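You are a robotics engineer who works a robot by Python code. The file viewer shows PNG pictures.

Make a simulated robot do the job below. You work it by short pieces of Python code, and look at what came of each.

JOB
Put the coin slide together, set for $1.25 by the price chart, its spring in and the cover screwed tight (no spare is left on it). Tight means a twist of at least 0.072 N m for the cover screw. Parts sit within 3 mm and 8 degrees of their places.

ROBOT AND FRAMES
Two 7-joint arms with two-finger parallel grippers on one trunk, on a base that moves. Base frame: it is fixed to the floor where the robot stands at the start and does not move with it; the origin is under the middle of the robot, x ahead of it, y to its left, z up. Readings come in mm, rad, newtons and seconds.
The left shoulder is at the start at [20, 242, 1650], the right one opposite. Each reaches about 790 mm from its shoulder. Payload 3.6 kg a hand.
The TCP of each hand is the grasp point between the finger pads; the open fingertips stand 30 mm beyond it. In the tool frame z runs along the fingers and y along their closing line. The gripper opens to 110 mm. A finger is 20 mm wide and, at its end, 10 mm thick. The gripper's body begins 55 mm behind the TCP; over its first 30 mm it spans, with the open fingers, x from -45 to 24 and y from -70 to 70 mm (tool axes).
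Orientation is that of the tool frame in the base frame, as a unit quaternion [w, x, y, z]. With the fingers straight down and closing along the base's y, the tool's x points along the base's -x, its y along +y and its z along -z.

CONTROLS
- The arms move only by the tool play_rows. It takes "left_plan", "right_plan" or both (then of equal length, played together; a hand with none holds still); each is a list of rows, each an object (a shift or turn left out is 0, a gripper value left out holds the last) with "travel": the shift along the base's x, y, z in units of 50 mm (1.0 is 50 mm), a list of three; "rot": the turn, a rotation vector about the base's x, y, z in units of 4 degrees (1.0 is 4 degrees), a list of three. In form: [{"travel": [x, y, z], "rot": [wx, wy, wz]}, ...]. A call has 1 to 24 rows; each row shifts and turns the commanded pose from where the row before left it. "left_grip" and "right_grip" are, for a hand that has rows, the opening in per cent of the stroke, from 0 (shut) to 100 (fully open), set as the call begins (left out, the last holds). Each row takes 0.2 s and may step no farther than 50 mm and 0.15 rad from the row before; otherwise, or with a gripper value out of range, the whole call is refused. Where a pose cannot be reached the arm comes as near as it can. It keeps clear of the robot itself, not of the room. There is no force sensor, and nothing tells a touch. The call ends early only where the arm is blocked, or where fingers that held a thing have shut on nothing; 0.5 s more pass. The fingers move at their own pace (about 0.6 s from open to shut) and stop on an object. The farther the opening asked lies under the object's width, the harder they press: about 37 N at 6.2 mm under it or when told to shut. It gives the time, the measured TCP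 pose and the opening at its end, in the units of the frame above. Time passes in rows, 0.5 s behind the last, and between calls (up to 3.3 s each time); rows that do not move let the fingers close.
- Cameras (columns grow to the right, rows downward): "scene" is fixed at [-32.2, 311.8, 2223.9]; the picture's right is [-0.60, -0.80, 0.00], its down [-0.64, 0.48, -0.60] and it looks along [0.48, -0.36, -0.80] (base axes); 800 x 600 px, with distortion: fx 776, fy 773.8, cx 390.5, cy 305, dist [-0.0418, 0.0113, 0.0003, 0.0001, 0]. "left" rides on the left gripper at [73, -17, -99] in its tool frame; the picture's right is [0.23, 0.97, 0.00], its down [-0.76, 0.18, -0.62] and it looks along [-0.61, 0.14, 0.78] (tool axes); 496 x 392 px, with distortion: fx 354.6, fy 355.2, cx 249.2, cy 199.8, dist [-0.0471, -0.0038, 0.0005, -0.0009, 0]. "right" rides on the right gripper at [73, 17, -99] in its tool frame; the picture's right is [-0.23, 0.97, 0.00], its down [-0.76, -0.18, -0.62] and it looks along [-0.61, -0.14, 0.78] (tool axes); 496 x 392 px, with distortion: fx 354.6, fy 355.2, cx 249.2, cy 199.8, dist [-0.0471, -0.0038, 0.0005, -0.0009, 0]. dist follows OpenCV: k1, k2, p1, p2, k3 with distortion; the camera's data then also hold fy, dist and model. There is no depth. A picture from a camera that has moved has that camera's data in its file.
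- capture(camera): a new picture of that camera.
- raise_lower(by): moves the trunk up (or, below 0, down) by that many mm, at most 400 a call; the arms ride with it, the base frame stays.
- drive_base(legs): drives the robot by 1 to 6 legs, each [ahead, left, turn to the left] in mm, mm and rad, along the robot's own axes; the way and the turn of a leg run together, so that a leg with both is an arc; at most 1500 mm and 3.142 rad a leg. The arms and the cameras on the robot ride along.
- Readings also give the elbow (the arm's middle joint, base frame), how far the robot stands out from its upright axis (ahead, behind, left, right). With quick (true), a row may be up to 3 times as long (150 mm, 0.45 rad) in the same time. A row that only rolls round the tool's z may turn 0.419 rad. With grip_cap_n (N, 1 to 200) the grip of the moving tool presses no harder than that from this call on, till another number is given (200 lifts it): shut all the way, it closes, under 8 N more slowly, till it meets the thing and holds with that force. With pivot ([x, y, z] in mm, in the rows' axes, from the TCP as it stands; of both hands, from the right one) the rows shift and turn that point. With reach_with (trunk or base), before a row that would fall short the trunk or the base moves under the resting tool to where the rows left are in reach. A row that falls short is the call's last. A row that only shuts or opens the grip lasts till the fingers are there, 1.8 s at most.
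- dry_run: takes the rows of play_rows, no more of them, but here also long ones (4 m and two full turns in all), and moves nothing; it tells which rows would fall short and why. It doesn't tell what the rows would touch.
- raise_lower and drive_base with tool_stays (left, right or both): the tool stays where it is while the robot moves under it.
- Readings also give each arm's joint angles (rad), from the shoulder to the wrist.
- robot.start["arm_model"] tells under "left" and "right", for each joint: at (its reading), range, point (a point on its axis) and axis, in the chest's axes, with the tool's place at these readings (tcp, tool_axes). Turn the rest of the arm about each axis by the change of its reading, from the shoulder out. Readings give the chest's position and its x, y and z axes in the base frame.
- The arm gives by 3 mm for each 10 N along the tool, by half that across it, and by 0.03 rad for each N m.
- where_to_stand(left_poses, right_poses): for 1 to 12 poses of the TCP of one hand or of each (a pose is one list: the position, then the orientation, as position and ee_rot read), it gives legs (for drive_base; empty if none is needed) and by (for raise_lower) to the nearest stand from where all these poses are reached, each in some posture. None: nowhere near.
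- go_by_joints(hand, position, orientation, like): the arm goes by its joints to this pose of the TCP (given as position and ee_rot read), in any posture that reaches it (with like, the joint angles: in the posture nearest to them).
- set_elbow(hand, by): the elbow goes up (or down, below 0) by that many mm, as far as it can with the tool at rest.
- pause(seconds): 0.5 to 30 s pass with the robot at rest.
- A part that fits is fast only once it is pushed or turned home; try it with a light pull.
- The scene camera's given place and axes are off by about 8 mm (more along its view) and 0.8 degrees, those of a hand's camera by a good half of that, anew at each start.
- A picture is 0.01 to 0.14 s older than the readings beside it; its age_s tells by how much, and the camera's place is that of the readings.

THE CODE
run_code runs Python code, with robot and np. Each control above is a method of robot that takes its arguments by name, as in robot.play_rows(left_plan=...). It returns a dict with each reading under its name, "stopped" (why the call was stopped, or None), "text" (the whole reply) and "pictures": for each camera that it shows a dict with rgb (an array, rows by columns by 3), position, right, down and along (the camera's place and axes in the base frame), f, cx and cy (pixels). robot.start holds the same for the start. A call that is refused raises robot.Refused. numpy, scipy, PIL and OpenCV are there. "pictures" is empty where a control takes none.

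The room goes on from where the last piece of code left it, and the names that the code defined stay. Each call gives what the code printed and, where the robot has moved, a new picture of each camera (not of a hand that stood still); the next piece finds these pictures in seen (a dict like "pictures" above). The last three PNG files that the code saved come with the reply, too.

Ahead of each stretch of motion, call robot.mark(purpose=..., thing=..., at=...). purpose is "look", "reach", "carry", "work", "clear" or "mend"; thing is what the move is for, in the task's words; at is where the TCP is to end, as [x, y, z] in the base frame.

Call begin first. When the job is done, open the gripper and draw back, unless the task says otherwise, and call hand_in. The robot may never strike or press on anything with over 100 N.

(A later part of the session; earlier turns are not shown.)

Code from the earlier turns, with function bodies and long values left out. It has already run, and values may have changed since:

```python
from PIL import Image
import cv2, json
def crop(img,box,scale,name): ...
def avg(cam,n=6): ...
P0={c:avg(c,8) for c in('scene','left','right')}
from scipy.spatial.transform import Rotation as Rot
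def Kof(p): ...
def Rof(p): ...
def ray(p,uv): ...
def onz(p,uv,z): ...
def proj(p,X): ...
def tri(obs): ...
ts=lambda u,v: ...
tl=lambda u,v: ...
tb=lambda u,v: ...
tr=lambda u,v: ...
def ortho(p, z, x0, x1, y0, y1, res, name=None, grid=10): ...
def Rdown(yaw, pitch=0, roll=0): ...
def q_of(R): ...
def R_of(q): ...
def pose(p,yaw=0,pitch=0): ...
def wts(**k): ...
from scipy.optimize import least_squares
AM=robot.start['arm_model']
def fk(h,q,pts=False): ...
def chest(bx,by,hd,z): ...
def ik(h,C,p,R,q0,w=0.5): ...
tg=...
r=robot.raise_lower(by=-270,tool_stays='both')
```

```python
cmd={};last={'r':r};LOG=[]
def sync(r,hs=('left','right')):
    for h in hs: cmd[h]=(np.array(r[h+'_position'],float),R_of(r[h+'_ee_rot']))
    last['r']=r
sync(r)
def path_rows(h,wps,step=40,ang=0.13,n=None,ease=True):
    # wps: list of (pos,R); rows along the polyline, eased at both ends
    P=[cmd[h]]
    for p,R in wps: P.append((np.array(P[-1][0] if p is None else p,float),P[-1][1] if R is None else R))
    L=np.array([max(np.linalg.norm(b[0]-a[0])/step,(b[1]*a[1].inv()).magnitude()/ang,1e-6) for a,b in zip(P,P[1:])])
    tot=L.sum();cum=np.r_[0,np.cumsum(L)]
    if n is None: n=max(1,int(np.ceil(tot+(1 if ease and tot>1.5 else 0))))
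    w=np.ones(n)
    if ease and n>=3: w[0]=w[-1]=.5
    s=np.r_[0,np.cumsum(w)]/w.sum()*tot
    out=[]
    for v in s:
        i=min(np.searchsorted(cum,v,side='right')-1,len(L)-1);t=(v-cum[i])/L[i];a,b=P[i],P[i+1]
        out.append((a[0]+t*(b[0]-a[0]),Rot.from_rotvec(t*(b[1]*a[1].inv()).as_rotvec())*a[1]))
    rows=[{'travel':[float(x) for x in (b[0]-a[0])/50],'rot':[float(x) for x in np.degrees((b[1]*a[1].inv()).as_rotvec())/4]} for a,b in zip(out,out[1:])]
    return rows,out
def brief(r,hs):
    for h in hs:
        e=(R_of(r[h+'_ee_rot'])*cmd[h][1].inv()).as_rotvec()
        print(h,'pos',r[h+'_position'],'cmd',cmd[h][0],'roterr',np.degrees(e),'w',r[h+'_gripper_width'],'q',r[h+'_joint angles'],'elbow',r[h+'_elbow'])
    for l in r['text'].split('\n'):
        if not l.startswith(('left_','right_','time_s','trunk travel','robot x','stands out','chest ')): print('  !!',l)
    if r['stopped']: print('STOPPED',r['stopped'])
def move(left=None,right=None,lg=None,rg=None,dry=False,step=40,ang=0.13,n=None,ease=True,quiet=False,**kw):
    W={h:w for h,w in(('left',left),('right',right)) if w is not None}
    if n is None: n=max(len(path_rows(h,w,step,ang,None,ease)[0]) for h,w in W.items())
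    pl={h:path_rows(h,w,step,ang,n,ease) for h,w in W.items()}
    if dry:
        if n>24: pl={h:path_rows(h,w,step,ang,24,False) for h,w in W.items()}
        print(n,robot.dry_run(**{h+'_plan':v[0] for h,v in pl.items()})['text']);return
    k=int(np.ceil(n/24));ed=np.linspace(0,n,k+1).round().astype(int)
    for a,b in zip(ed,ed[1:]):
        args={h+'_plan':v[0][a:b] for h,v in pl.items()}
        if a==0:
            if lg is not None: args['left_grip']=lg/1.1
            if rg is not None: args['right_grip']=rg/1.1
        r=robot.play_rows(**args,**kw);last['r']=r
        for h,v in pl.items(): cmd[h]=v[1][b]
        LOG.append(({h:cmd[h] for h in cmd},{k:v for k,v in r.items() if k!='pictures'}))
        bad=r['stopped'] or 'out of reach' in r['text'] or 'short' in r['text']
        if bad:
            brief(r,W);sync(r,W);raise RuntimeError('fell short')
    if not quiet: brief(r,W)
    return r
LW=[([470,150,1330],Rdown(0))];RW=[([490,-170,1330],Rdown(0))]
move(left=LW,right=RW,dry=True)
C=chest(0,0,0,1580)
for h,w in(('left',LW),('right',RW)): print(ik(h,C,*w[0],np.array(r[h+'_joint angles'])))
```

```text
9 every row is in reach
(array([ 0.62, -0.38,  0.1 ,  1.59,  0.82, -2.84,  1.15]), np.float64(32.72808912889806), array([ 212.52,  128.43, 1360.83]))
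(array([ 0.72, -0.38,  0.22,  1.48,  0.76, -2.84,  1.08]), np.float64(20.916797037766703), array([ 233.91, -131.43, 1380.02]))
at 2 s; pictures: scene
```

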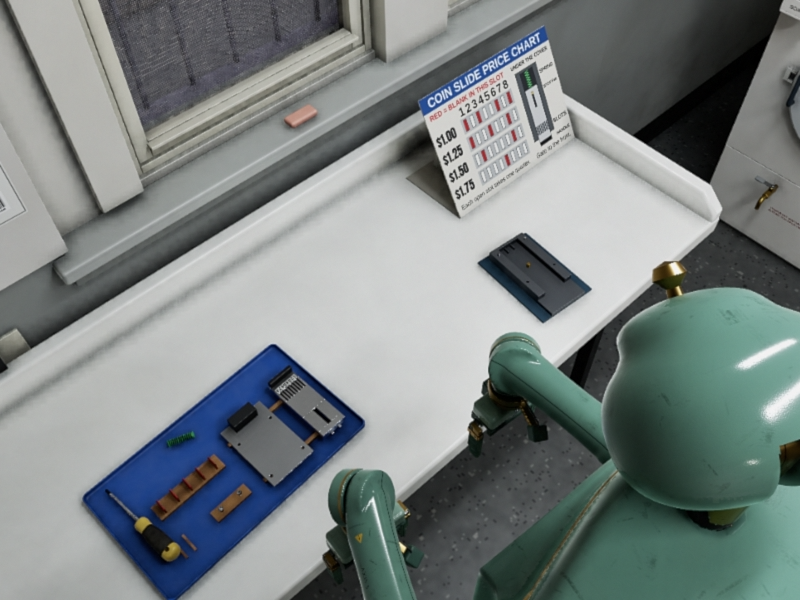

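```python
robot.mark(purpose='reach',thing='slide and spring on the tray',at=[490,-170,1060])
r=move(left=LW,right=RW,rg=80)
r=robot.raise_lower(by=-270);print(r['text']);sync(r)
P1={c:avg(c,5) for c in('scene','left','right')}
```

```text
left pos [469.4, 149.7, 1331.1] cmd [ 470.  150. 1330.] roterr [0.   0.11 0.  ] w 109.7 q [1.182, 0.515, -1.185, 1.597, 2.002, -2.185, 1.754] elbow [288.4, 374.3, 1477.3]
right pos [489.8, -171.4, 1329.5] cmd [ 490. -170. 1330.] roterr [0.   0.23 0.  ] w 79.9 q [1.114, 0.49, -1.047, 1.506, 1.972, -2.286, 1.688] elbow [283.6, -365.7, 1461.7]
  !! left joints allow a turn about the tool's z of: [5.061, -1.396]
  !! right joints allow a turn about the tool's z of: [1.396, -4.887]
time_s: 10.4
left_position: [469.4, 150.3, 1061.3]
left_ee_rot: [0.0, 0.0, 1.0, 0.0]
left_gripper_width: 109.7
left_joint angles: [1.508, 0.597, -1.576, 1.702, 2.035, -1.827, 1.682]
left_elbow: [315.4, 394.0, 1271.7]
right_position: [489.9, -170.8, 1060.3]
right_ee_rot: [-0.001, 0.0, 1.0, 0.0]
right_gripper_width: 79.9
right_joint angles: [1.449, 0.611, -1.485, 1.616, 2.026, -1.892, 1.606]
right_elbow: [310.7, -397.8, 1257.7]
trunk travel left (down, up): [-420.0, 343.0]
robot x, y, heading: [1.2, 0.2, -0.003]
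stands out: [545.0, 270.0, 456.0, 464.0]
chest position: [22.6, 0.8, 1307.5]
chest axes: [[0.9981, 0.0, -0.0615], [0.0, 1.0, 0.0], [0.0615, 0.0, 0.9981]]
at 10 s; pictures: scene, right, left
```

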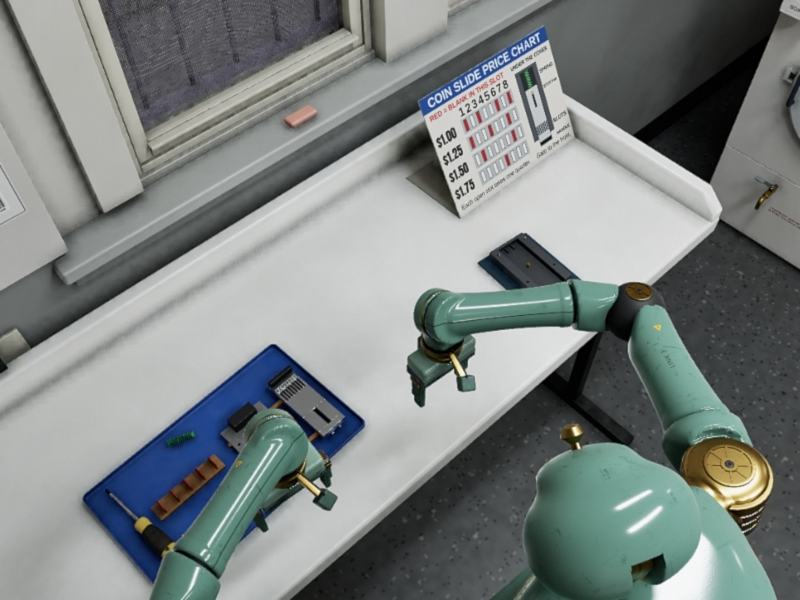

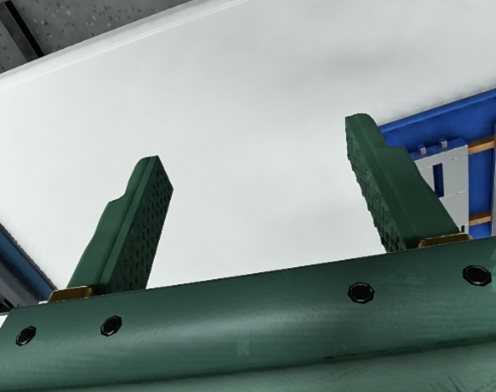

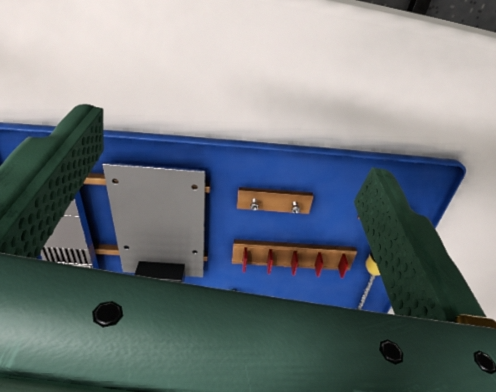

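```python
for z in(1400,1300,1200,1100,1000,900,800,600,300):
    print(z,onz(P0['scene'],(487,540),z),onz(P0['scene'],(480,570),z-70),onz(P0['scene'],(632,418),z),onz(P0['scene'],(525,570),z),onz(P0['scene'],(490,599),z))
for uv in[(330,570),(400,502),(560,368),(650,290)]: print('edge',onz(P0['scene'],uv,845),onz(P0['scene'],uv,870))
print('foot',onz(P0['scene'],(632,440),20),onz(P0['scene'],(572,398),20))
print('feet',onz(P0['left'],(422,3),20),onz(P0['right'],(43,37),20))
crop(P1['scene']['rgb'],(400,300,800,600),3,'body.png')
crop(P1['left']['rgb'],(30,140,410,320),3.5,'l.png')
```

```text
1400 [ 146.28   45.85 1400.  ] [ 139.47   53.16 1330.  ] [ 154.04 -192.95 1400.  ] [  97.07   35.32 1400.  ] [  96.73   85.03 1400.  ]
1300 [ 167.95   13.57 1300.  ] [ 158.68   24.23 1230.  ] [ 176.64 -254.21 1300.  ] [ 112.76    1.76 1300.  ] [ 112.37   57.51 1300.  ]
1200 [ 189.61  -18.71 1200.  ] [ 177.88   -4.7  1130.  ] [ 199.25 -315.48 1200.  ] [ 128.45  -31.79 1200.  ] [ 128.02   29.99 1200.  ]
1100 [ 211.27  -50.99 1100.  ] [ 197.08  -33.64 1030.  ] [ 221.85 -376.74 1100.  ] [ 144.14  -65.35 1100.  ] [ 143.67    2.46 1100.  ]
1000 [ 232.94  -83.27 1000.  ] [216.29 -62.57 930.  ] [ 244.46 -438.01 1000.  ] [ 159.82  -98.91 1000.  ] [ 159.32  -25.06 1000.  ]
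900 [ 254.6  -115.55  900.  ] [235.49 -91.5  830.  ] [ 267.06 -499.27  900.  ] [ 175.51 -132.47  900.  ] [174.97 -52.59 900.  ]
800 [ 276.26 -147.83  800.  ] [ 254.7  -120.44  730.  ] [ 289.67 -560.53  800.  ] [ 191.2  -166.02  800.  ] [190.62 -80.11 800.  ]
600 [ 319.59 -212.39  600.  ] [ 293.11 -178.3   530.  ] [ 334.87 -683.06  600.  ] [ 222.58 -233.14  600.  ] [ 221.91 -135.16  600.  ]
300 [ 384.58 -309.23  300.  ] [ 350.72 -265.1   230.  ] [ 402.69 -866.85  300.  ] [ 269.65 -333.81  300.  ] [ 268.86 -217.73  300.  ]
edge [393.22 125.56 845.  ] [385.5  128.94 870.  ]
edge [420.11 -51.66 845.  ] [411.91 -45.07 870.  ]
edge [ 453.45 -501.16  845.  ] [ 444.64 -486.42  870.  ]
edge [ 480.4  -813.51  845.  ] [ 471.11 -793.11  870.  ]
foot [ 411.83 -979.23   20.  ] [ 636.45 -936.75   20.  ]
feet [318.39 638.37  20.  ] [ 415.51 -900.76   20.  ]
at 10 s; pictures: body.png, l.png
```

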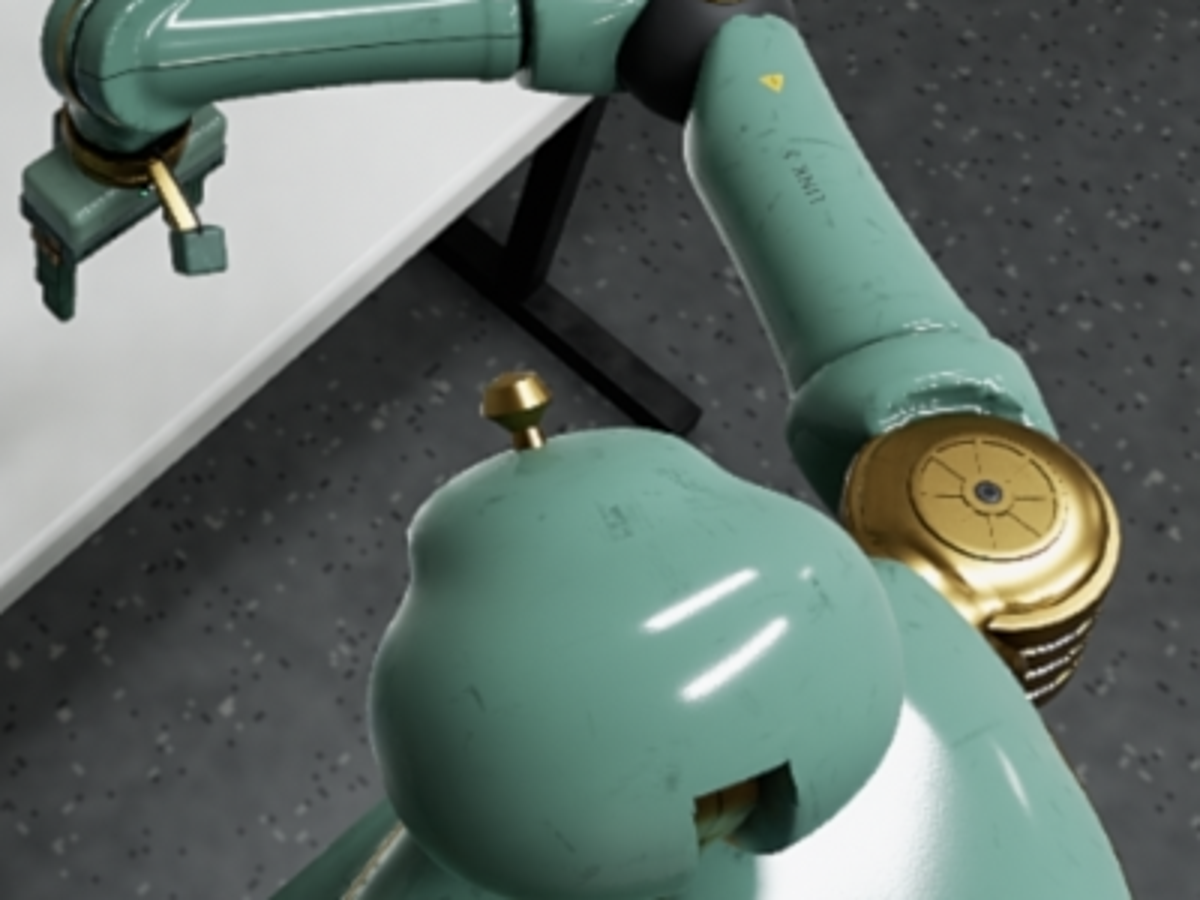

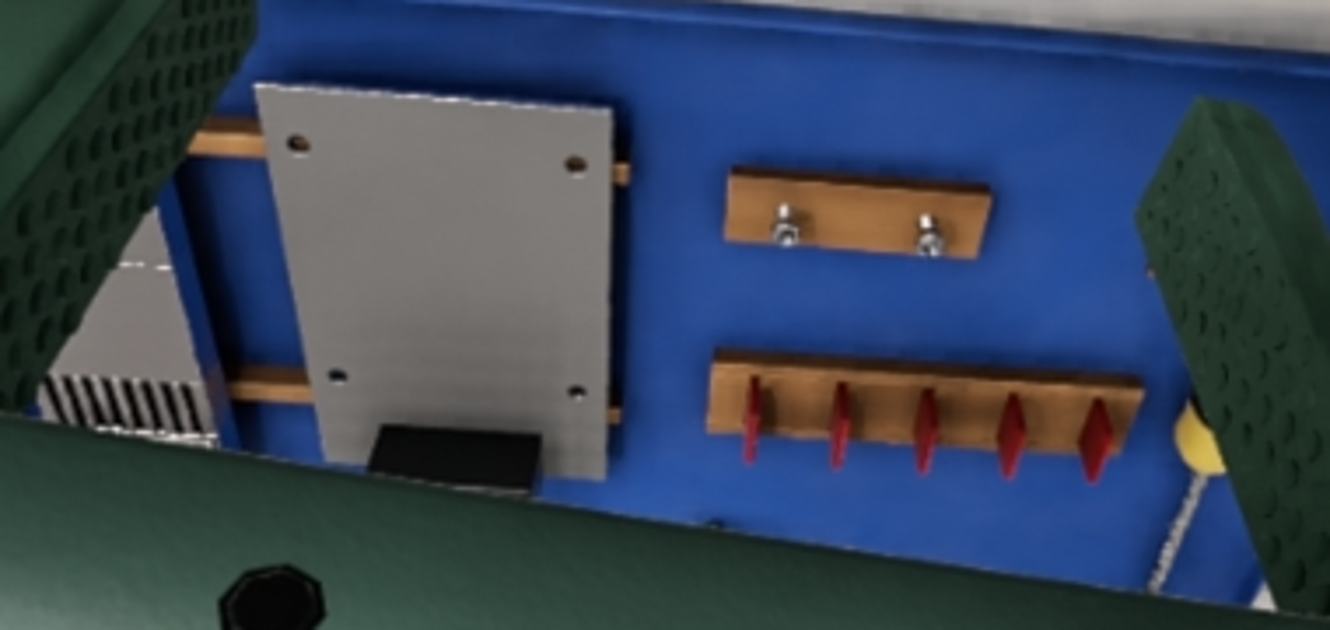

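```python
V={'left':{},'right':{},'scene':{}}
def snap(name,cams,n=5):
    for c in cams:
        rs=[robot.capture(camera=c) for _ in range(n)];ps=[q['pictures'][c] for q in rs]
        p=dict(ps[-1]); p['rgb']=np.mean([q['rgb'].astype(float) for q in ps],0).round().astype(np.uint8)
        p['read']={k:v for k,v in last['r'].items() if k not in('pictures','text')}
        if c!='scene': p['cmd']=cmd[c]
        V[c][name]=p
for c in V: V[c]['0']=P0[c];V[c]['1']=P1[c]
robot.mark(purpose='reach',thing='slide and spring on the tray',at=[665,-70,1060])
r=robot.drive_base(legs=[[100,60,0]]);sync(r);brief(r,['left','right']);snap('2',V)
crop(V['scene']['2']['rgb'],(250,250,750,600),2.5,'body.png')
crop(V['left']['2']['rgb'],(0,0,496,320),3,'l.png')
```

```text
left pos [569.9, 209.2, 1060.8] cmd [ 569.9  209.2 1060.8] roterr [0. 0. 0.] w 109.7 q [1.508, 0.597, -1.576, 1.7, 2.033, -1.826, 1.682] elbow [416.0, 456.1, 1272.4]
right pos [590.7, -109.0, 1060.5] cmd [ 590.7 -109.  1060.5] roterr [0. 0. 0.] w 79.9 q [1.447, 0.611, -1.485, 1.616, 2.026, -1.892, 1.606] elbow [411.2, -337.1, 1258.2]
at 12 s; pictures: scene, right, left, body.png, l.png
```

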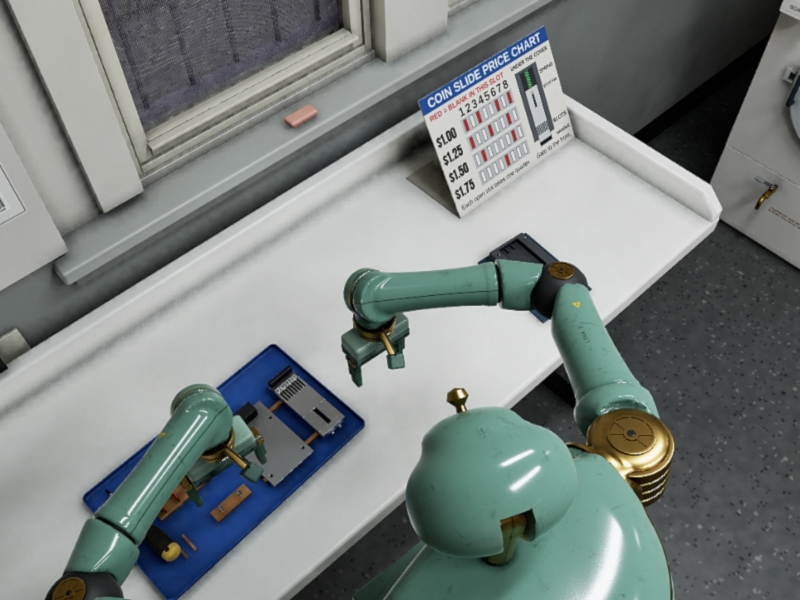

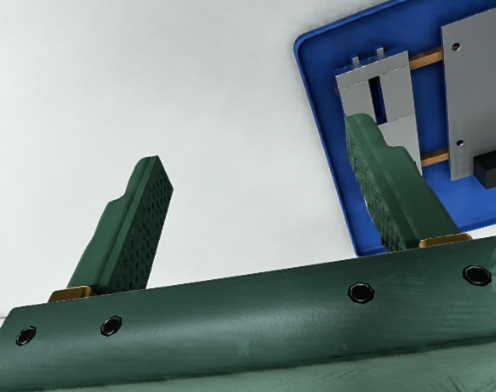

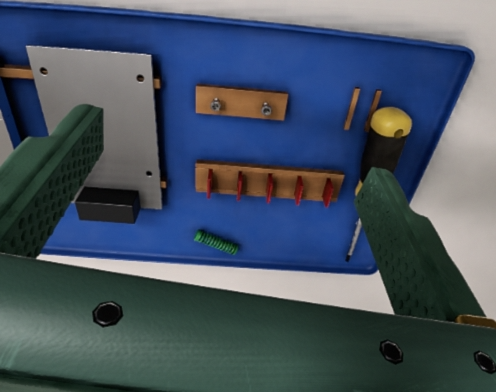

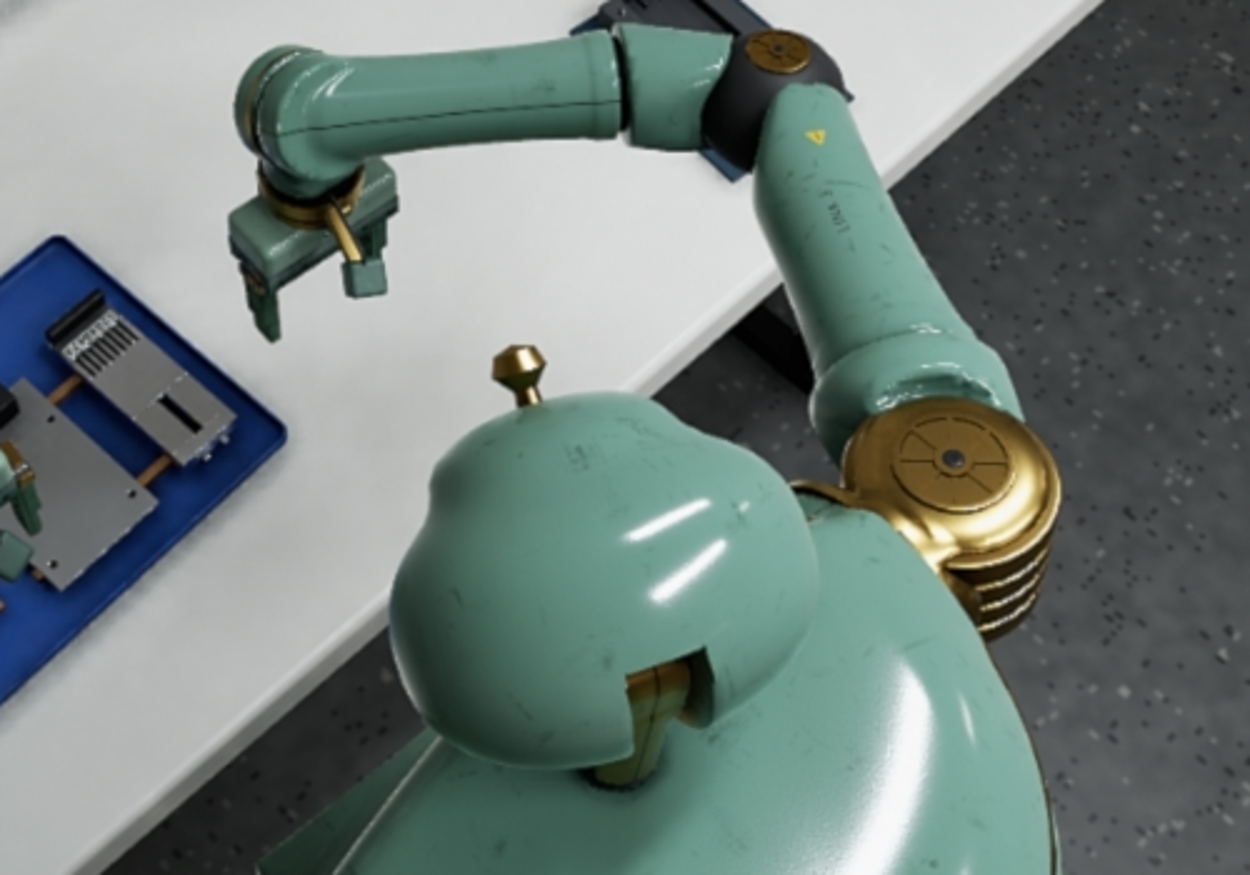

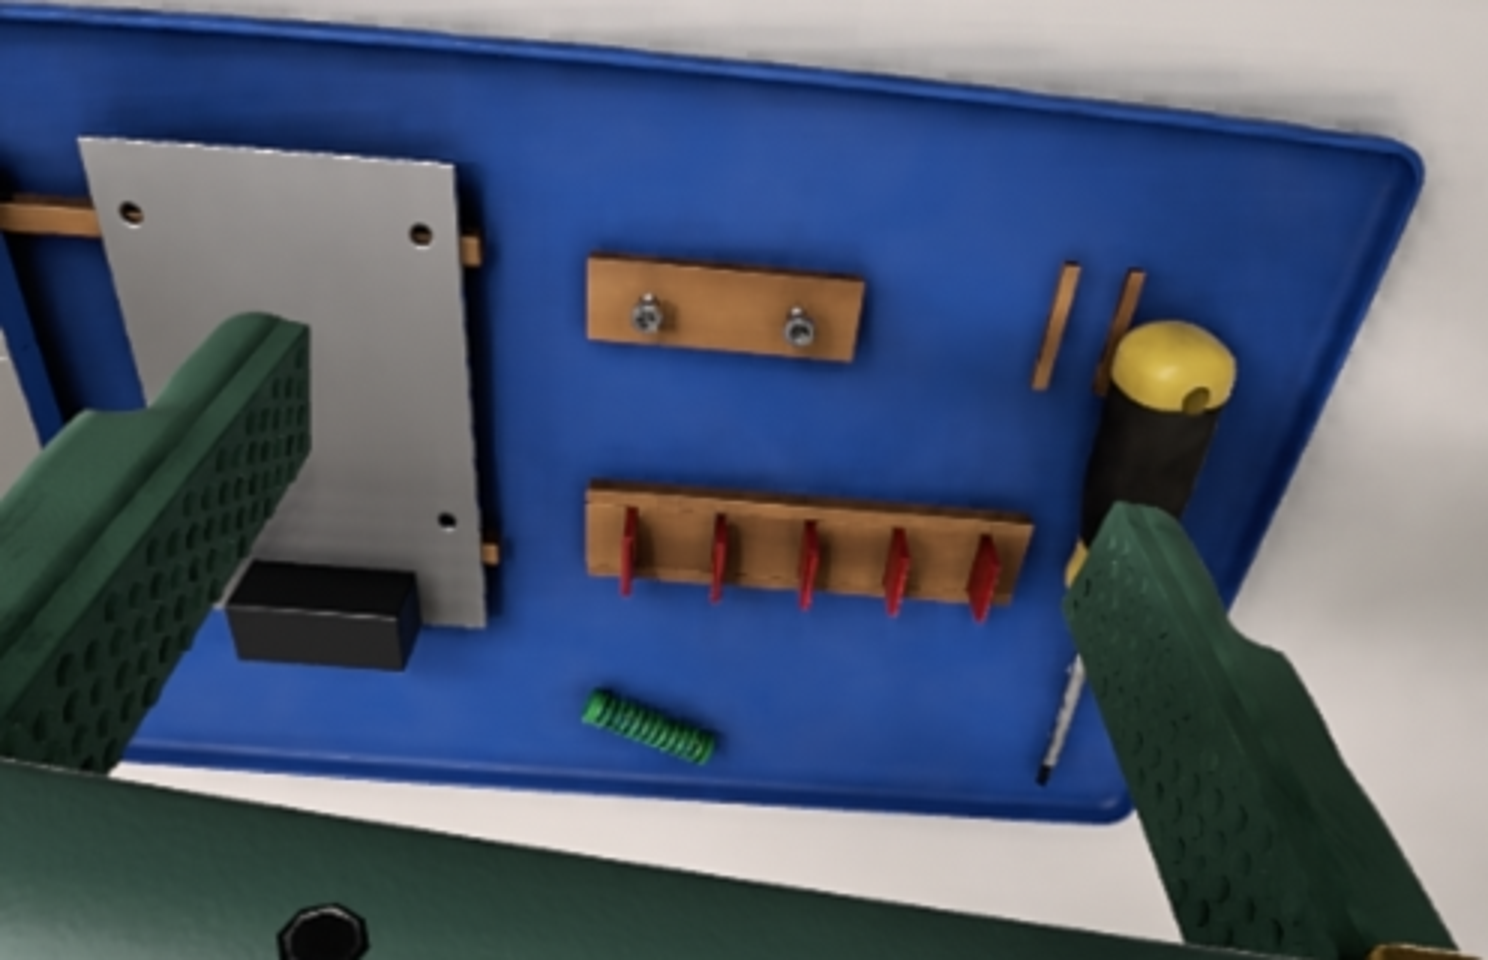

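```python
def inchest(p,r):
    q=dict(p);R=np.array(r['chest axes']);c=np.array(r['chest position'])
    q['position']=R@(p['position']-c)
    for k in('right','down','along'): q[k]=R@p[k]
    return q
print(tri([(inchest(P0['scene'],robot.start),(487,540)),(inchest(P0['scene'],r),(353,596))]))
r=robot.drive_base(legs=[[80,60,0]]);sync(r);print(r['text']);snap('3',V)
crop(V['right']['3']['rgb'],(100,0,496,280),3.5,'r.png')
crop(V['left']['3']['rgb'],(0,0,496,320),3,'l.png')
```

```text
(array([ 96.04, 120.06, -21.16]), [1.28, 1.28])
time_s: 13.9
left_position: [650.5, 270.4, 1060.3]
left_ee_rot: [-0.001, 0.0, 1.0, -0.001]
left_gripper_width: 109.7
left_joint angles: [1.508, 0.597, -1.576, 1.7, 2.033, -1.826, 1.681]
left_elbow: [494.3, 512.2, 1274.4]
right_position: [671.5, -49.1, 1059.6]
right_ee_rot: [-0.002, 0.0, 1.0, -0.001]
right_gripper_width: 79.9
right_joint angles: [1.447, 0.611, -1.485, 1.614, 2.026, -1.892, 1.606]
right_elbow: [489.4, -276.8, 1257.3]
trunk travel left (down, up): [-421.0, 342.0]
robot x, y, heading: [181.7, 122.3, 0.002]
stands out: [547.0, 317.0, 457.0, 463.0]
chest position: [204.5, 121.3, 1306.1]
chest axes: [[0.998, 0.0, -0.0629], [-0.0001, 1.0, -0.0011], [0.0629, 0.0011, 0.998]]
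at 14 s; pictures: scene, right, left, r.png, l.png
```

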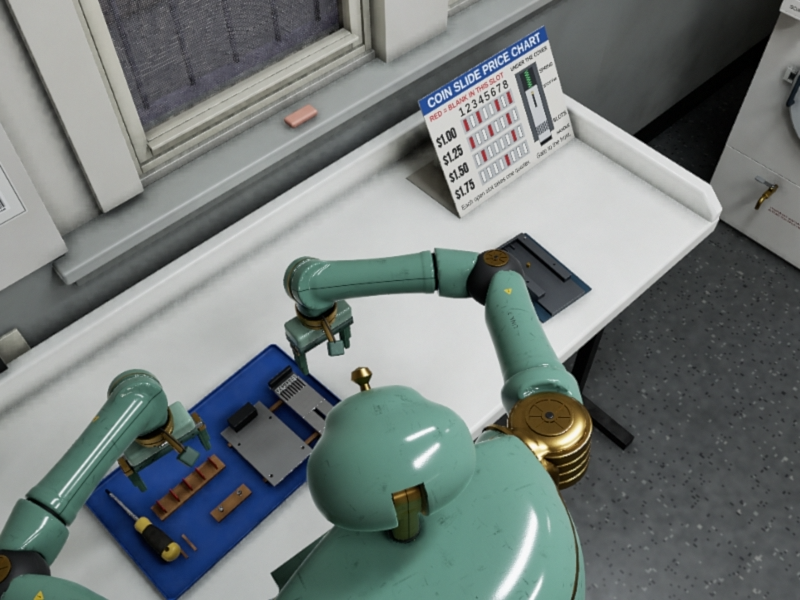

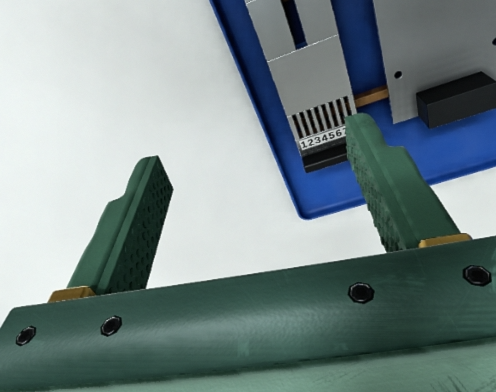

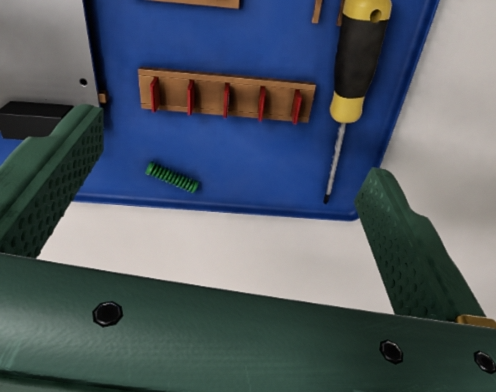

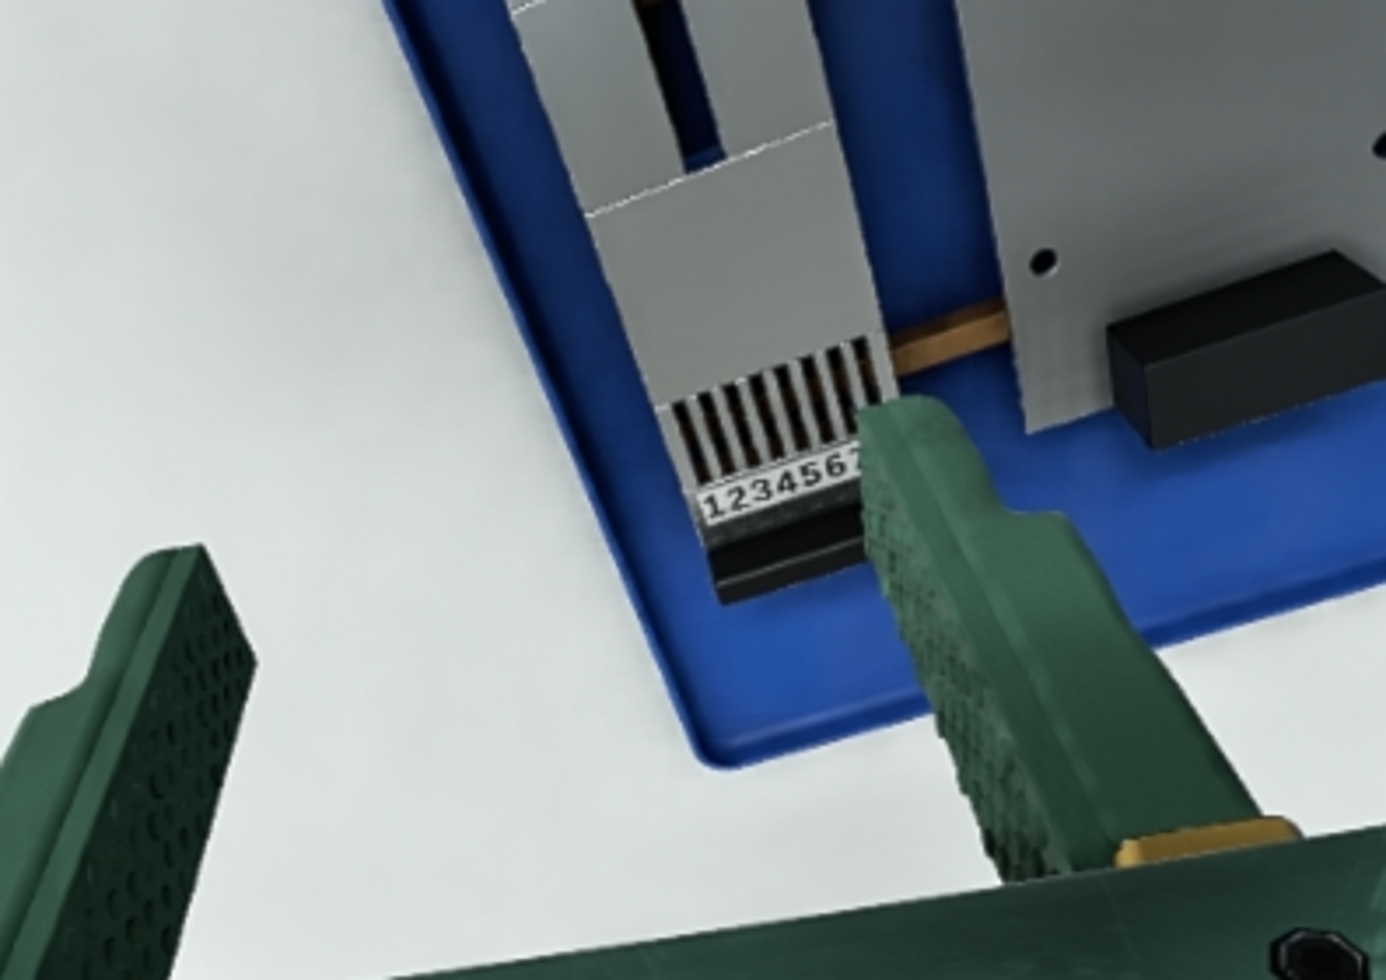

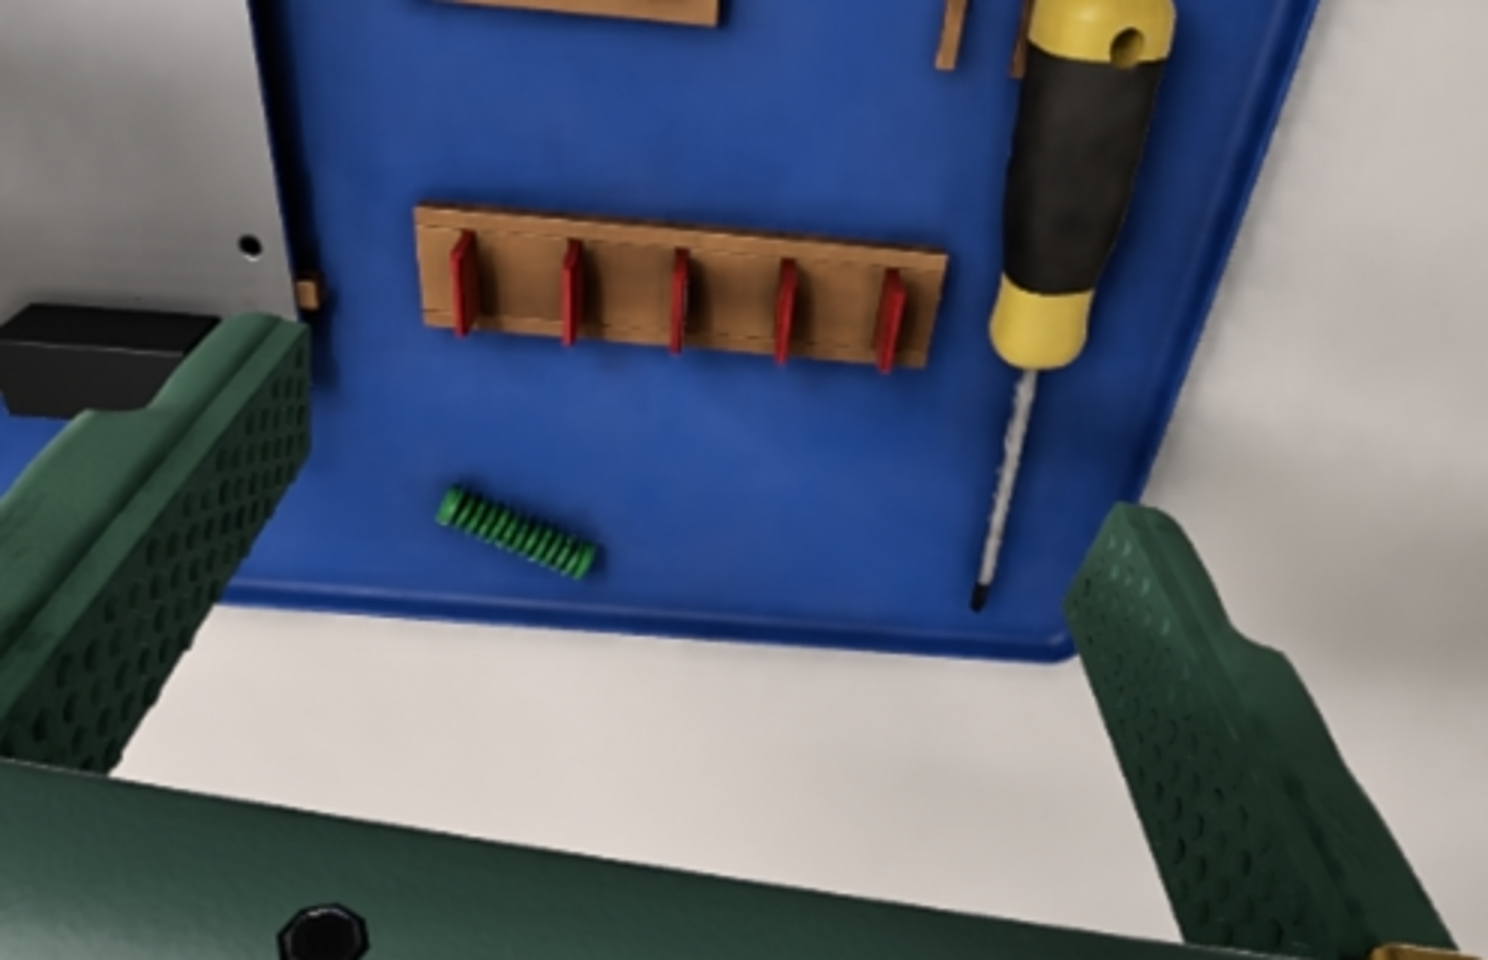

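```python
def zoom(p,box,s,name=None,pts=None,segs=None,gain=1.0,gamma=1.0,grid=10):
    img=p['rgb'] if isinstance(p,dict) else p
    x0,y0,x1,y1=[int(b) for b in box]
    M=np.array([[s,0,-x0*s],[0,s,-y0*s]],float)   # pixel centre (u,v) -> ((u-x0)*s,(v-y0)*s)
    im=cv2.warpAffine(img,M,(int((x1-x0)*s),int((y1-y0)*s)),flags=cv2.INTER_CUBIC)
    im=np.clip(255*(im/255.*gain)**gamma,0,255).astype(np.uint8)
    if grid:
        for u in range(-(-x0//grid)*grid,x1,grid):
            cv2.line(im,(int((u-x0)*s),0),(int((u-x0)*s),6),(255,255,0),1);cv2.putText(im,str(u),(int((u-x0)*s)-10,18),0,.38,(255,120,0),1)
        for v in range(-(-y0//grid)*grid,y1,grid):
            cv2.line(im,(0,int((v-y0)*s)),(6,int((v-y0)*s)),(255,255,0),1);cv2.putText(im,str(v),(8,int((v-y0)*s)+4),0,.38,(255,120,0),1)
    T=lambda q:(int(np.clip(round((q[0]-x0)*s*16),-1e6,1e6)),int(np.clip(round((q[1]-y0)*s*16),-1e6,1e6)))
    for q in (pts if pts is not None else []): cv2.circle(im,T(q),40,(255,0,255),1,cv2.LINE_AA,4)
    for sg in (segs or []):
        for a,b in zip(sg,sg[1:]): cv2.line(im,T(a),T(b),(0,255,255),1,cv2.LINE_AA,4)
    if name: Image.fromarray(im).save(name)
    return im
def nomcam(h):
    # nominal camera in the tool frame
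    s=1 if h=='right' else -1
    al=np.array([-0.6082,-0.1418*s,0.7810]);al/=np.linalg.norm(al)
    rt=np.array([-0.2271*s,0.9739,0]);rt-=al*(al@rt);rt/=np.linalg.norm(rt)
    return np.array([73,17*s,-99.]),np.array([rt,np.cross(al,rt),al]).T
def mkcam(p,t,R):
    q=dict(p);q['position']=np.array(t,float);q['right'],q['down'],q['along']=R.T;return q
for h in('left','right'):
    for k,p in V[h].items():
        rd=p.get('read')
        if rd:
            R=R_of(rd[h+'_ee_rot']).as_matrix();print(h,k,R.T@(p['position']-rd[h+'_position']),np.round(R.T@p['along'],4).tolist())
def fingers(w): return [np.array([[10,s*w/2,-20],[10,s*w/2,30],[-10,s*w/2,30],[-10,s*w/2,-20]]) for s in(-1,1)]
def fpic(h,k,w,name):
    c=mkcam(V[h][k],*nomcam(h));ims=[]
    for f in fingers(w):
        uv=proj(c,f);m=uv[1:3].mean(0).astype(int)
        ims.append(zoom(c,(m[0]-35,m[1]-35,m[0]+35,m[1]+55),10,segs=[uv],gamma=.6));print(h,k,m-35,uv[1:3].ravel())
    Image.fromarray(np.hstack(ims)).save(name)
fpic('right','0',110.2,'a.png');fpic('right','1',79.9,'b.png');fpic('left','0',109.7,'c.png')
```

```text
left 2 [  73.9  -17.4 -100.8] [-0.6068, 0.142, 0.782]
left 3 [ 73.5  -17.8  -99.62] [-0.6059, 0.1423, 0.7827]
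right 2 [ 72.39  15.3  -95.96] [-0.6077, -0.1405, 0.7816]
right 3 [ 72.09  16.01 -96.54] [-0.6069, -0.1412, 0.7821]
right 0 [ 92 136] [117.27 152.91 136.83 189.64]
right 0 [348  83] [383.84  96.42 383.94 141.45]
right 1 [124 129] [150.42 145.64 167.86 183.5 ]
right 1 [310  91] [344.12 104.54 347.36 148.48]
left 0 [79 83] [114.89  96.41 114.77 141.49]
left 0 [335 136] [380.31 152.86 360.88 189.55]
at 14 s; pictures: a.png, b.png, c.png
```

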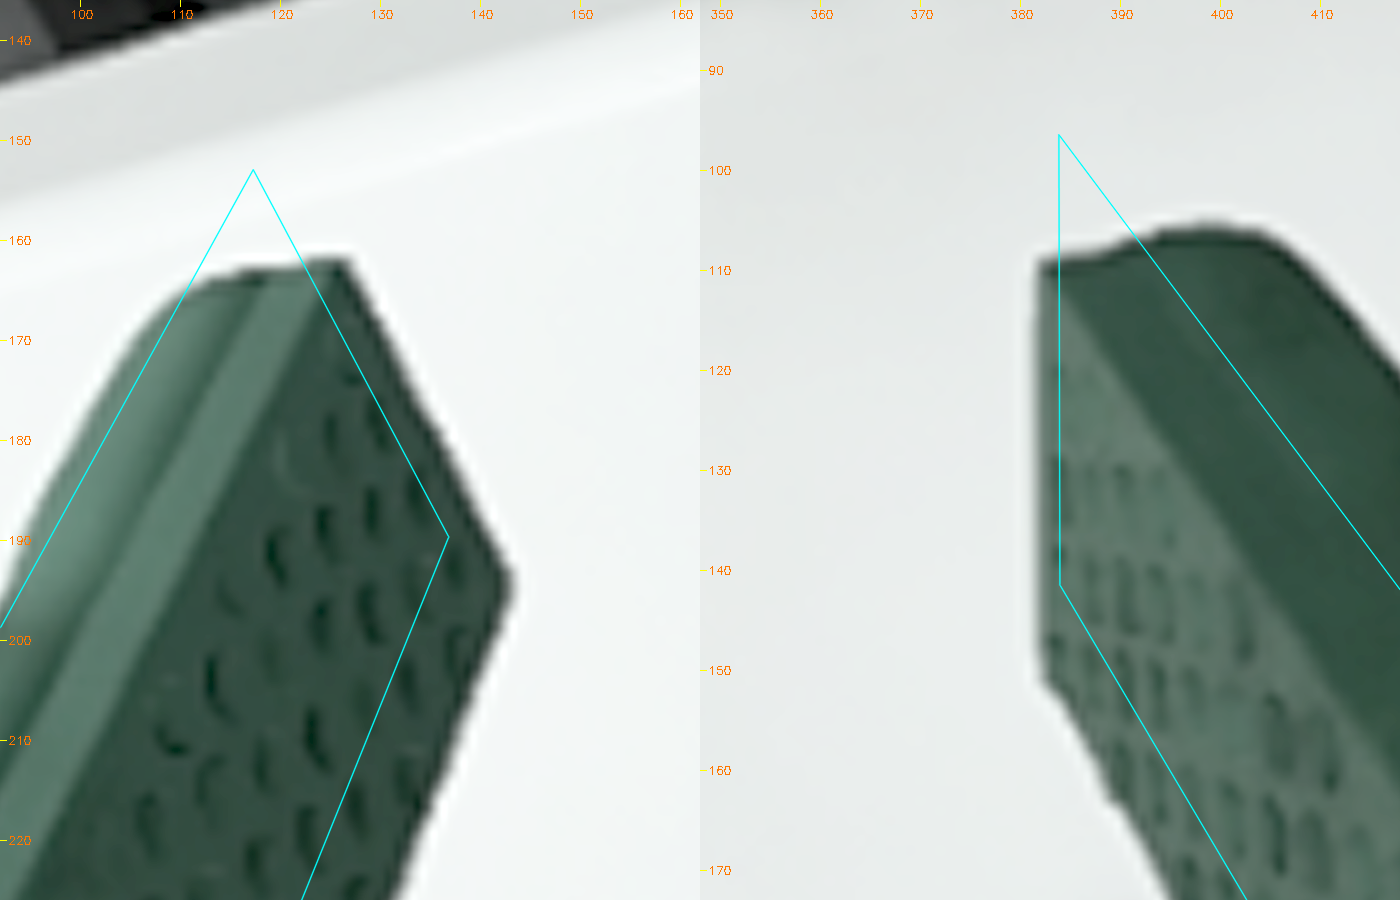

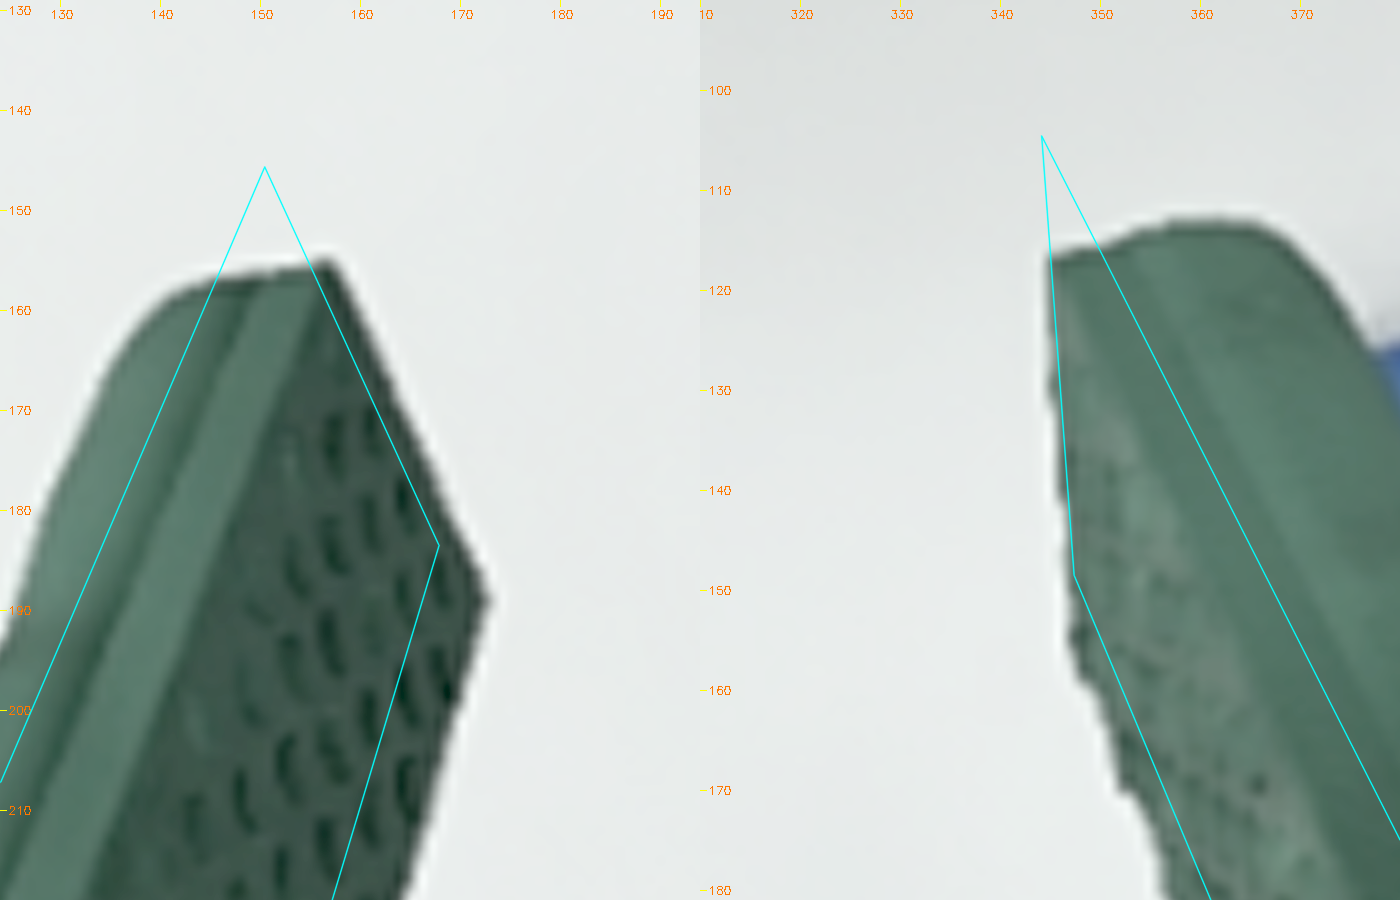

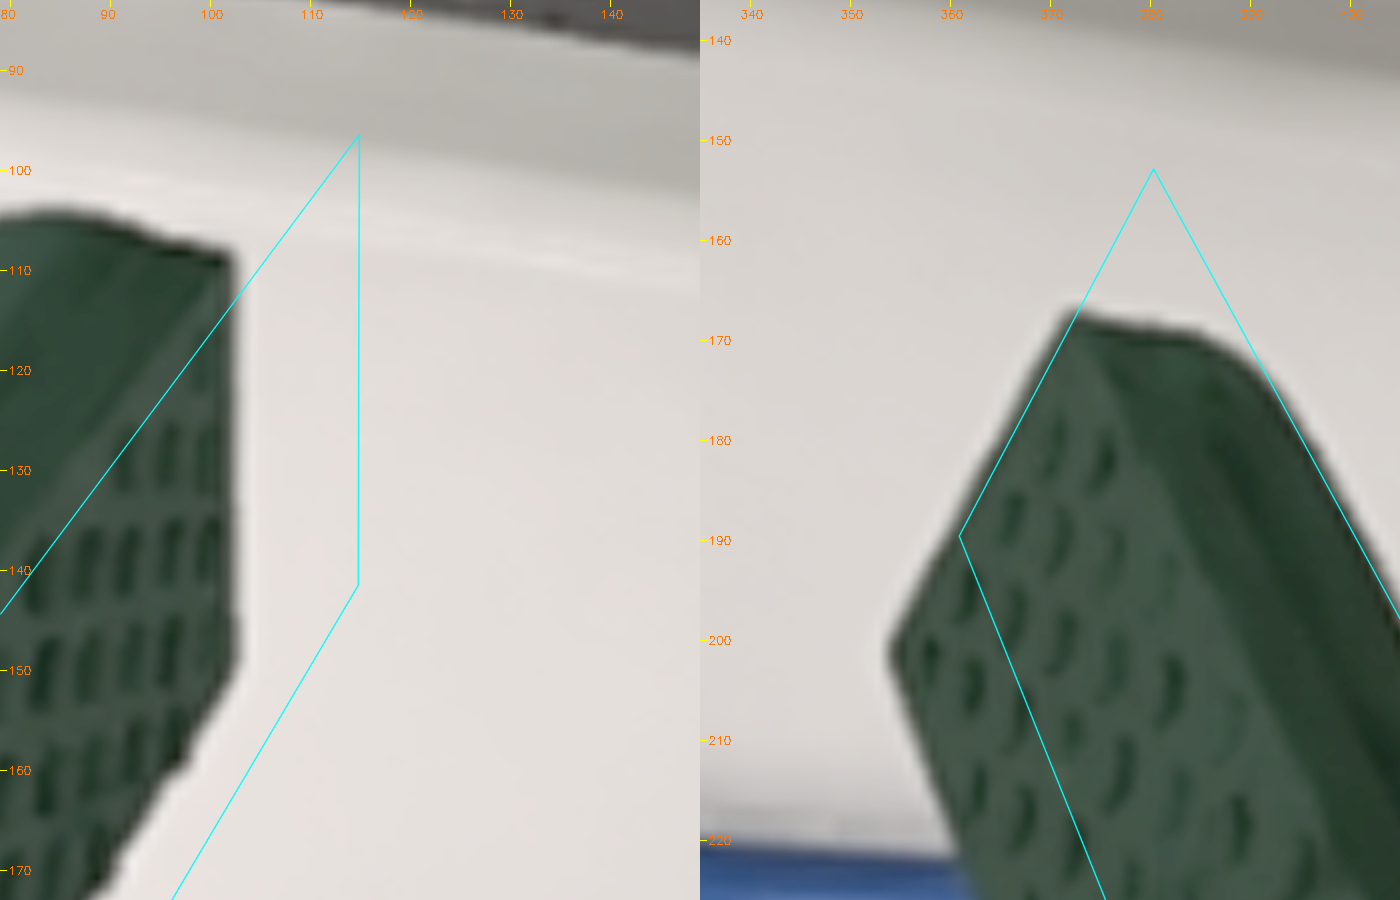

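```python
FOBS={'right':[(110.2,-1,(126.8,161.4),(143.7,194.6)),(110.2,1,(381.8,108.8),(381.9,150.6)),(79.9,-1,(157.3,154.6),(173.3,188.9)),(79.9,1,(344.6,116.6),(347.3,157.6))],
'left':[(109.7,-1,(102.3,107.9),(102.9,149.9)),(109.7,1,(372.0,166.8),(353.5,201.5))]}
LW=[([700,235,1030],Rdown(-50)),([748,218,975],Rdown(-101)),([757,218,905],Rdown(-101))]
RW=[([690,0,1030],Rdown(95)),([715,-12,990],Rdown(189)),([722,-12,915],Rdown(189))]
move(left=LW,right=RW,dry=True)
```

```text
29 every row is in reach
at 14 s; pictures: scene
```

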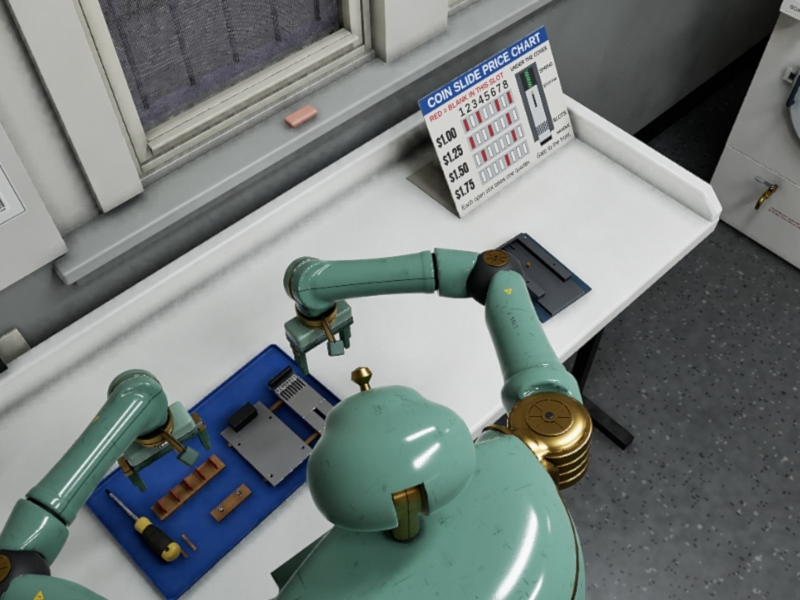

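```python
robot.mark(purpose='reach',thing='slide (right hand) and spring (left hand)',at=[715,-12,990])
r=move(left=[([700,245,1025],Rdown(-50))],right=[([685,-25,1030],Rdown(95))],lg=36);snap('4',V)
r=move(left=[([748,225,975],Rdown(-101))],right=[([705,-14,990],Rdown(189))]);snap('5',V)
zoom(V['right']['4'],(0,0,496,320),3,'a.png',grid=20);zoom(V['right']['5'],(0,0,496,320),3,'b.png',grid=20);zoom(V['left']['4'],(0,0,496,320),3,'c.png',grid=20);
```

```text
left pos [698.9, 244.4, 1026.2] cmd [ 700.  245. 1025.] roterr [ 0.06 -0.15 -0.05] w 35.9 q [1.367, 0.419, -1.447, 1.388, 1.923, -1.869, 0.679] elbow [508.5, 460.3, 1231.4]
right pos [682.5, -24.1, 1029.0] cmd [ 685.  -25. 1030.] roterr [-0.    0.    0.11] w 79.9 q [1.264, 0.494, -1.293, 1.506, 1.909, -2.011, -0.04] elbow [494.4, -246.7, 1209.6]
  !! left joints allow a turn about the tool's z of: [3.84, -2.443]
  !! right joints allow a turn about the tool's z of: [3.142, -3.142]
left pos [746.9, 223.8, 976.9] cmd [748. 225. 975.] roterr [-0.06  0.25 -0.2 ] w 35.9 q [1.264, 0.194, -1.33, 0.949, 1.749, -1.803, -0.473] elbow [512.3, 393.5, 1203.3]
right pos [703.3, -15.3, 989.8] cmd [705. -14. 990.] roterr [-0.14  0.33  0.06] w 79.9 q [1.107, 0.365, -1.121, 1.326, 1.731, -2.058, -1.784] elbow [489.5, -208.5, 1167.4]
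  !! left joints allow a turn about the tool's z of: [2.443, -3.491]
  !! right joints allow a turn about the tool's z of: [4.887, -1.222]
at 20 s; pictures: scene, right, left, a.png, b.png, c.png
```

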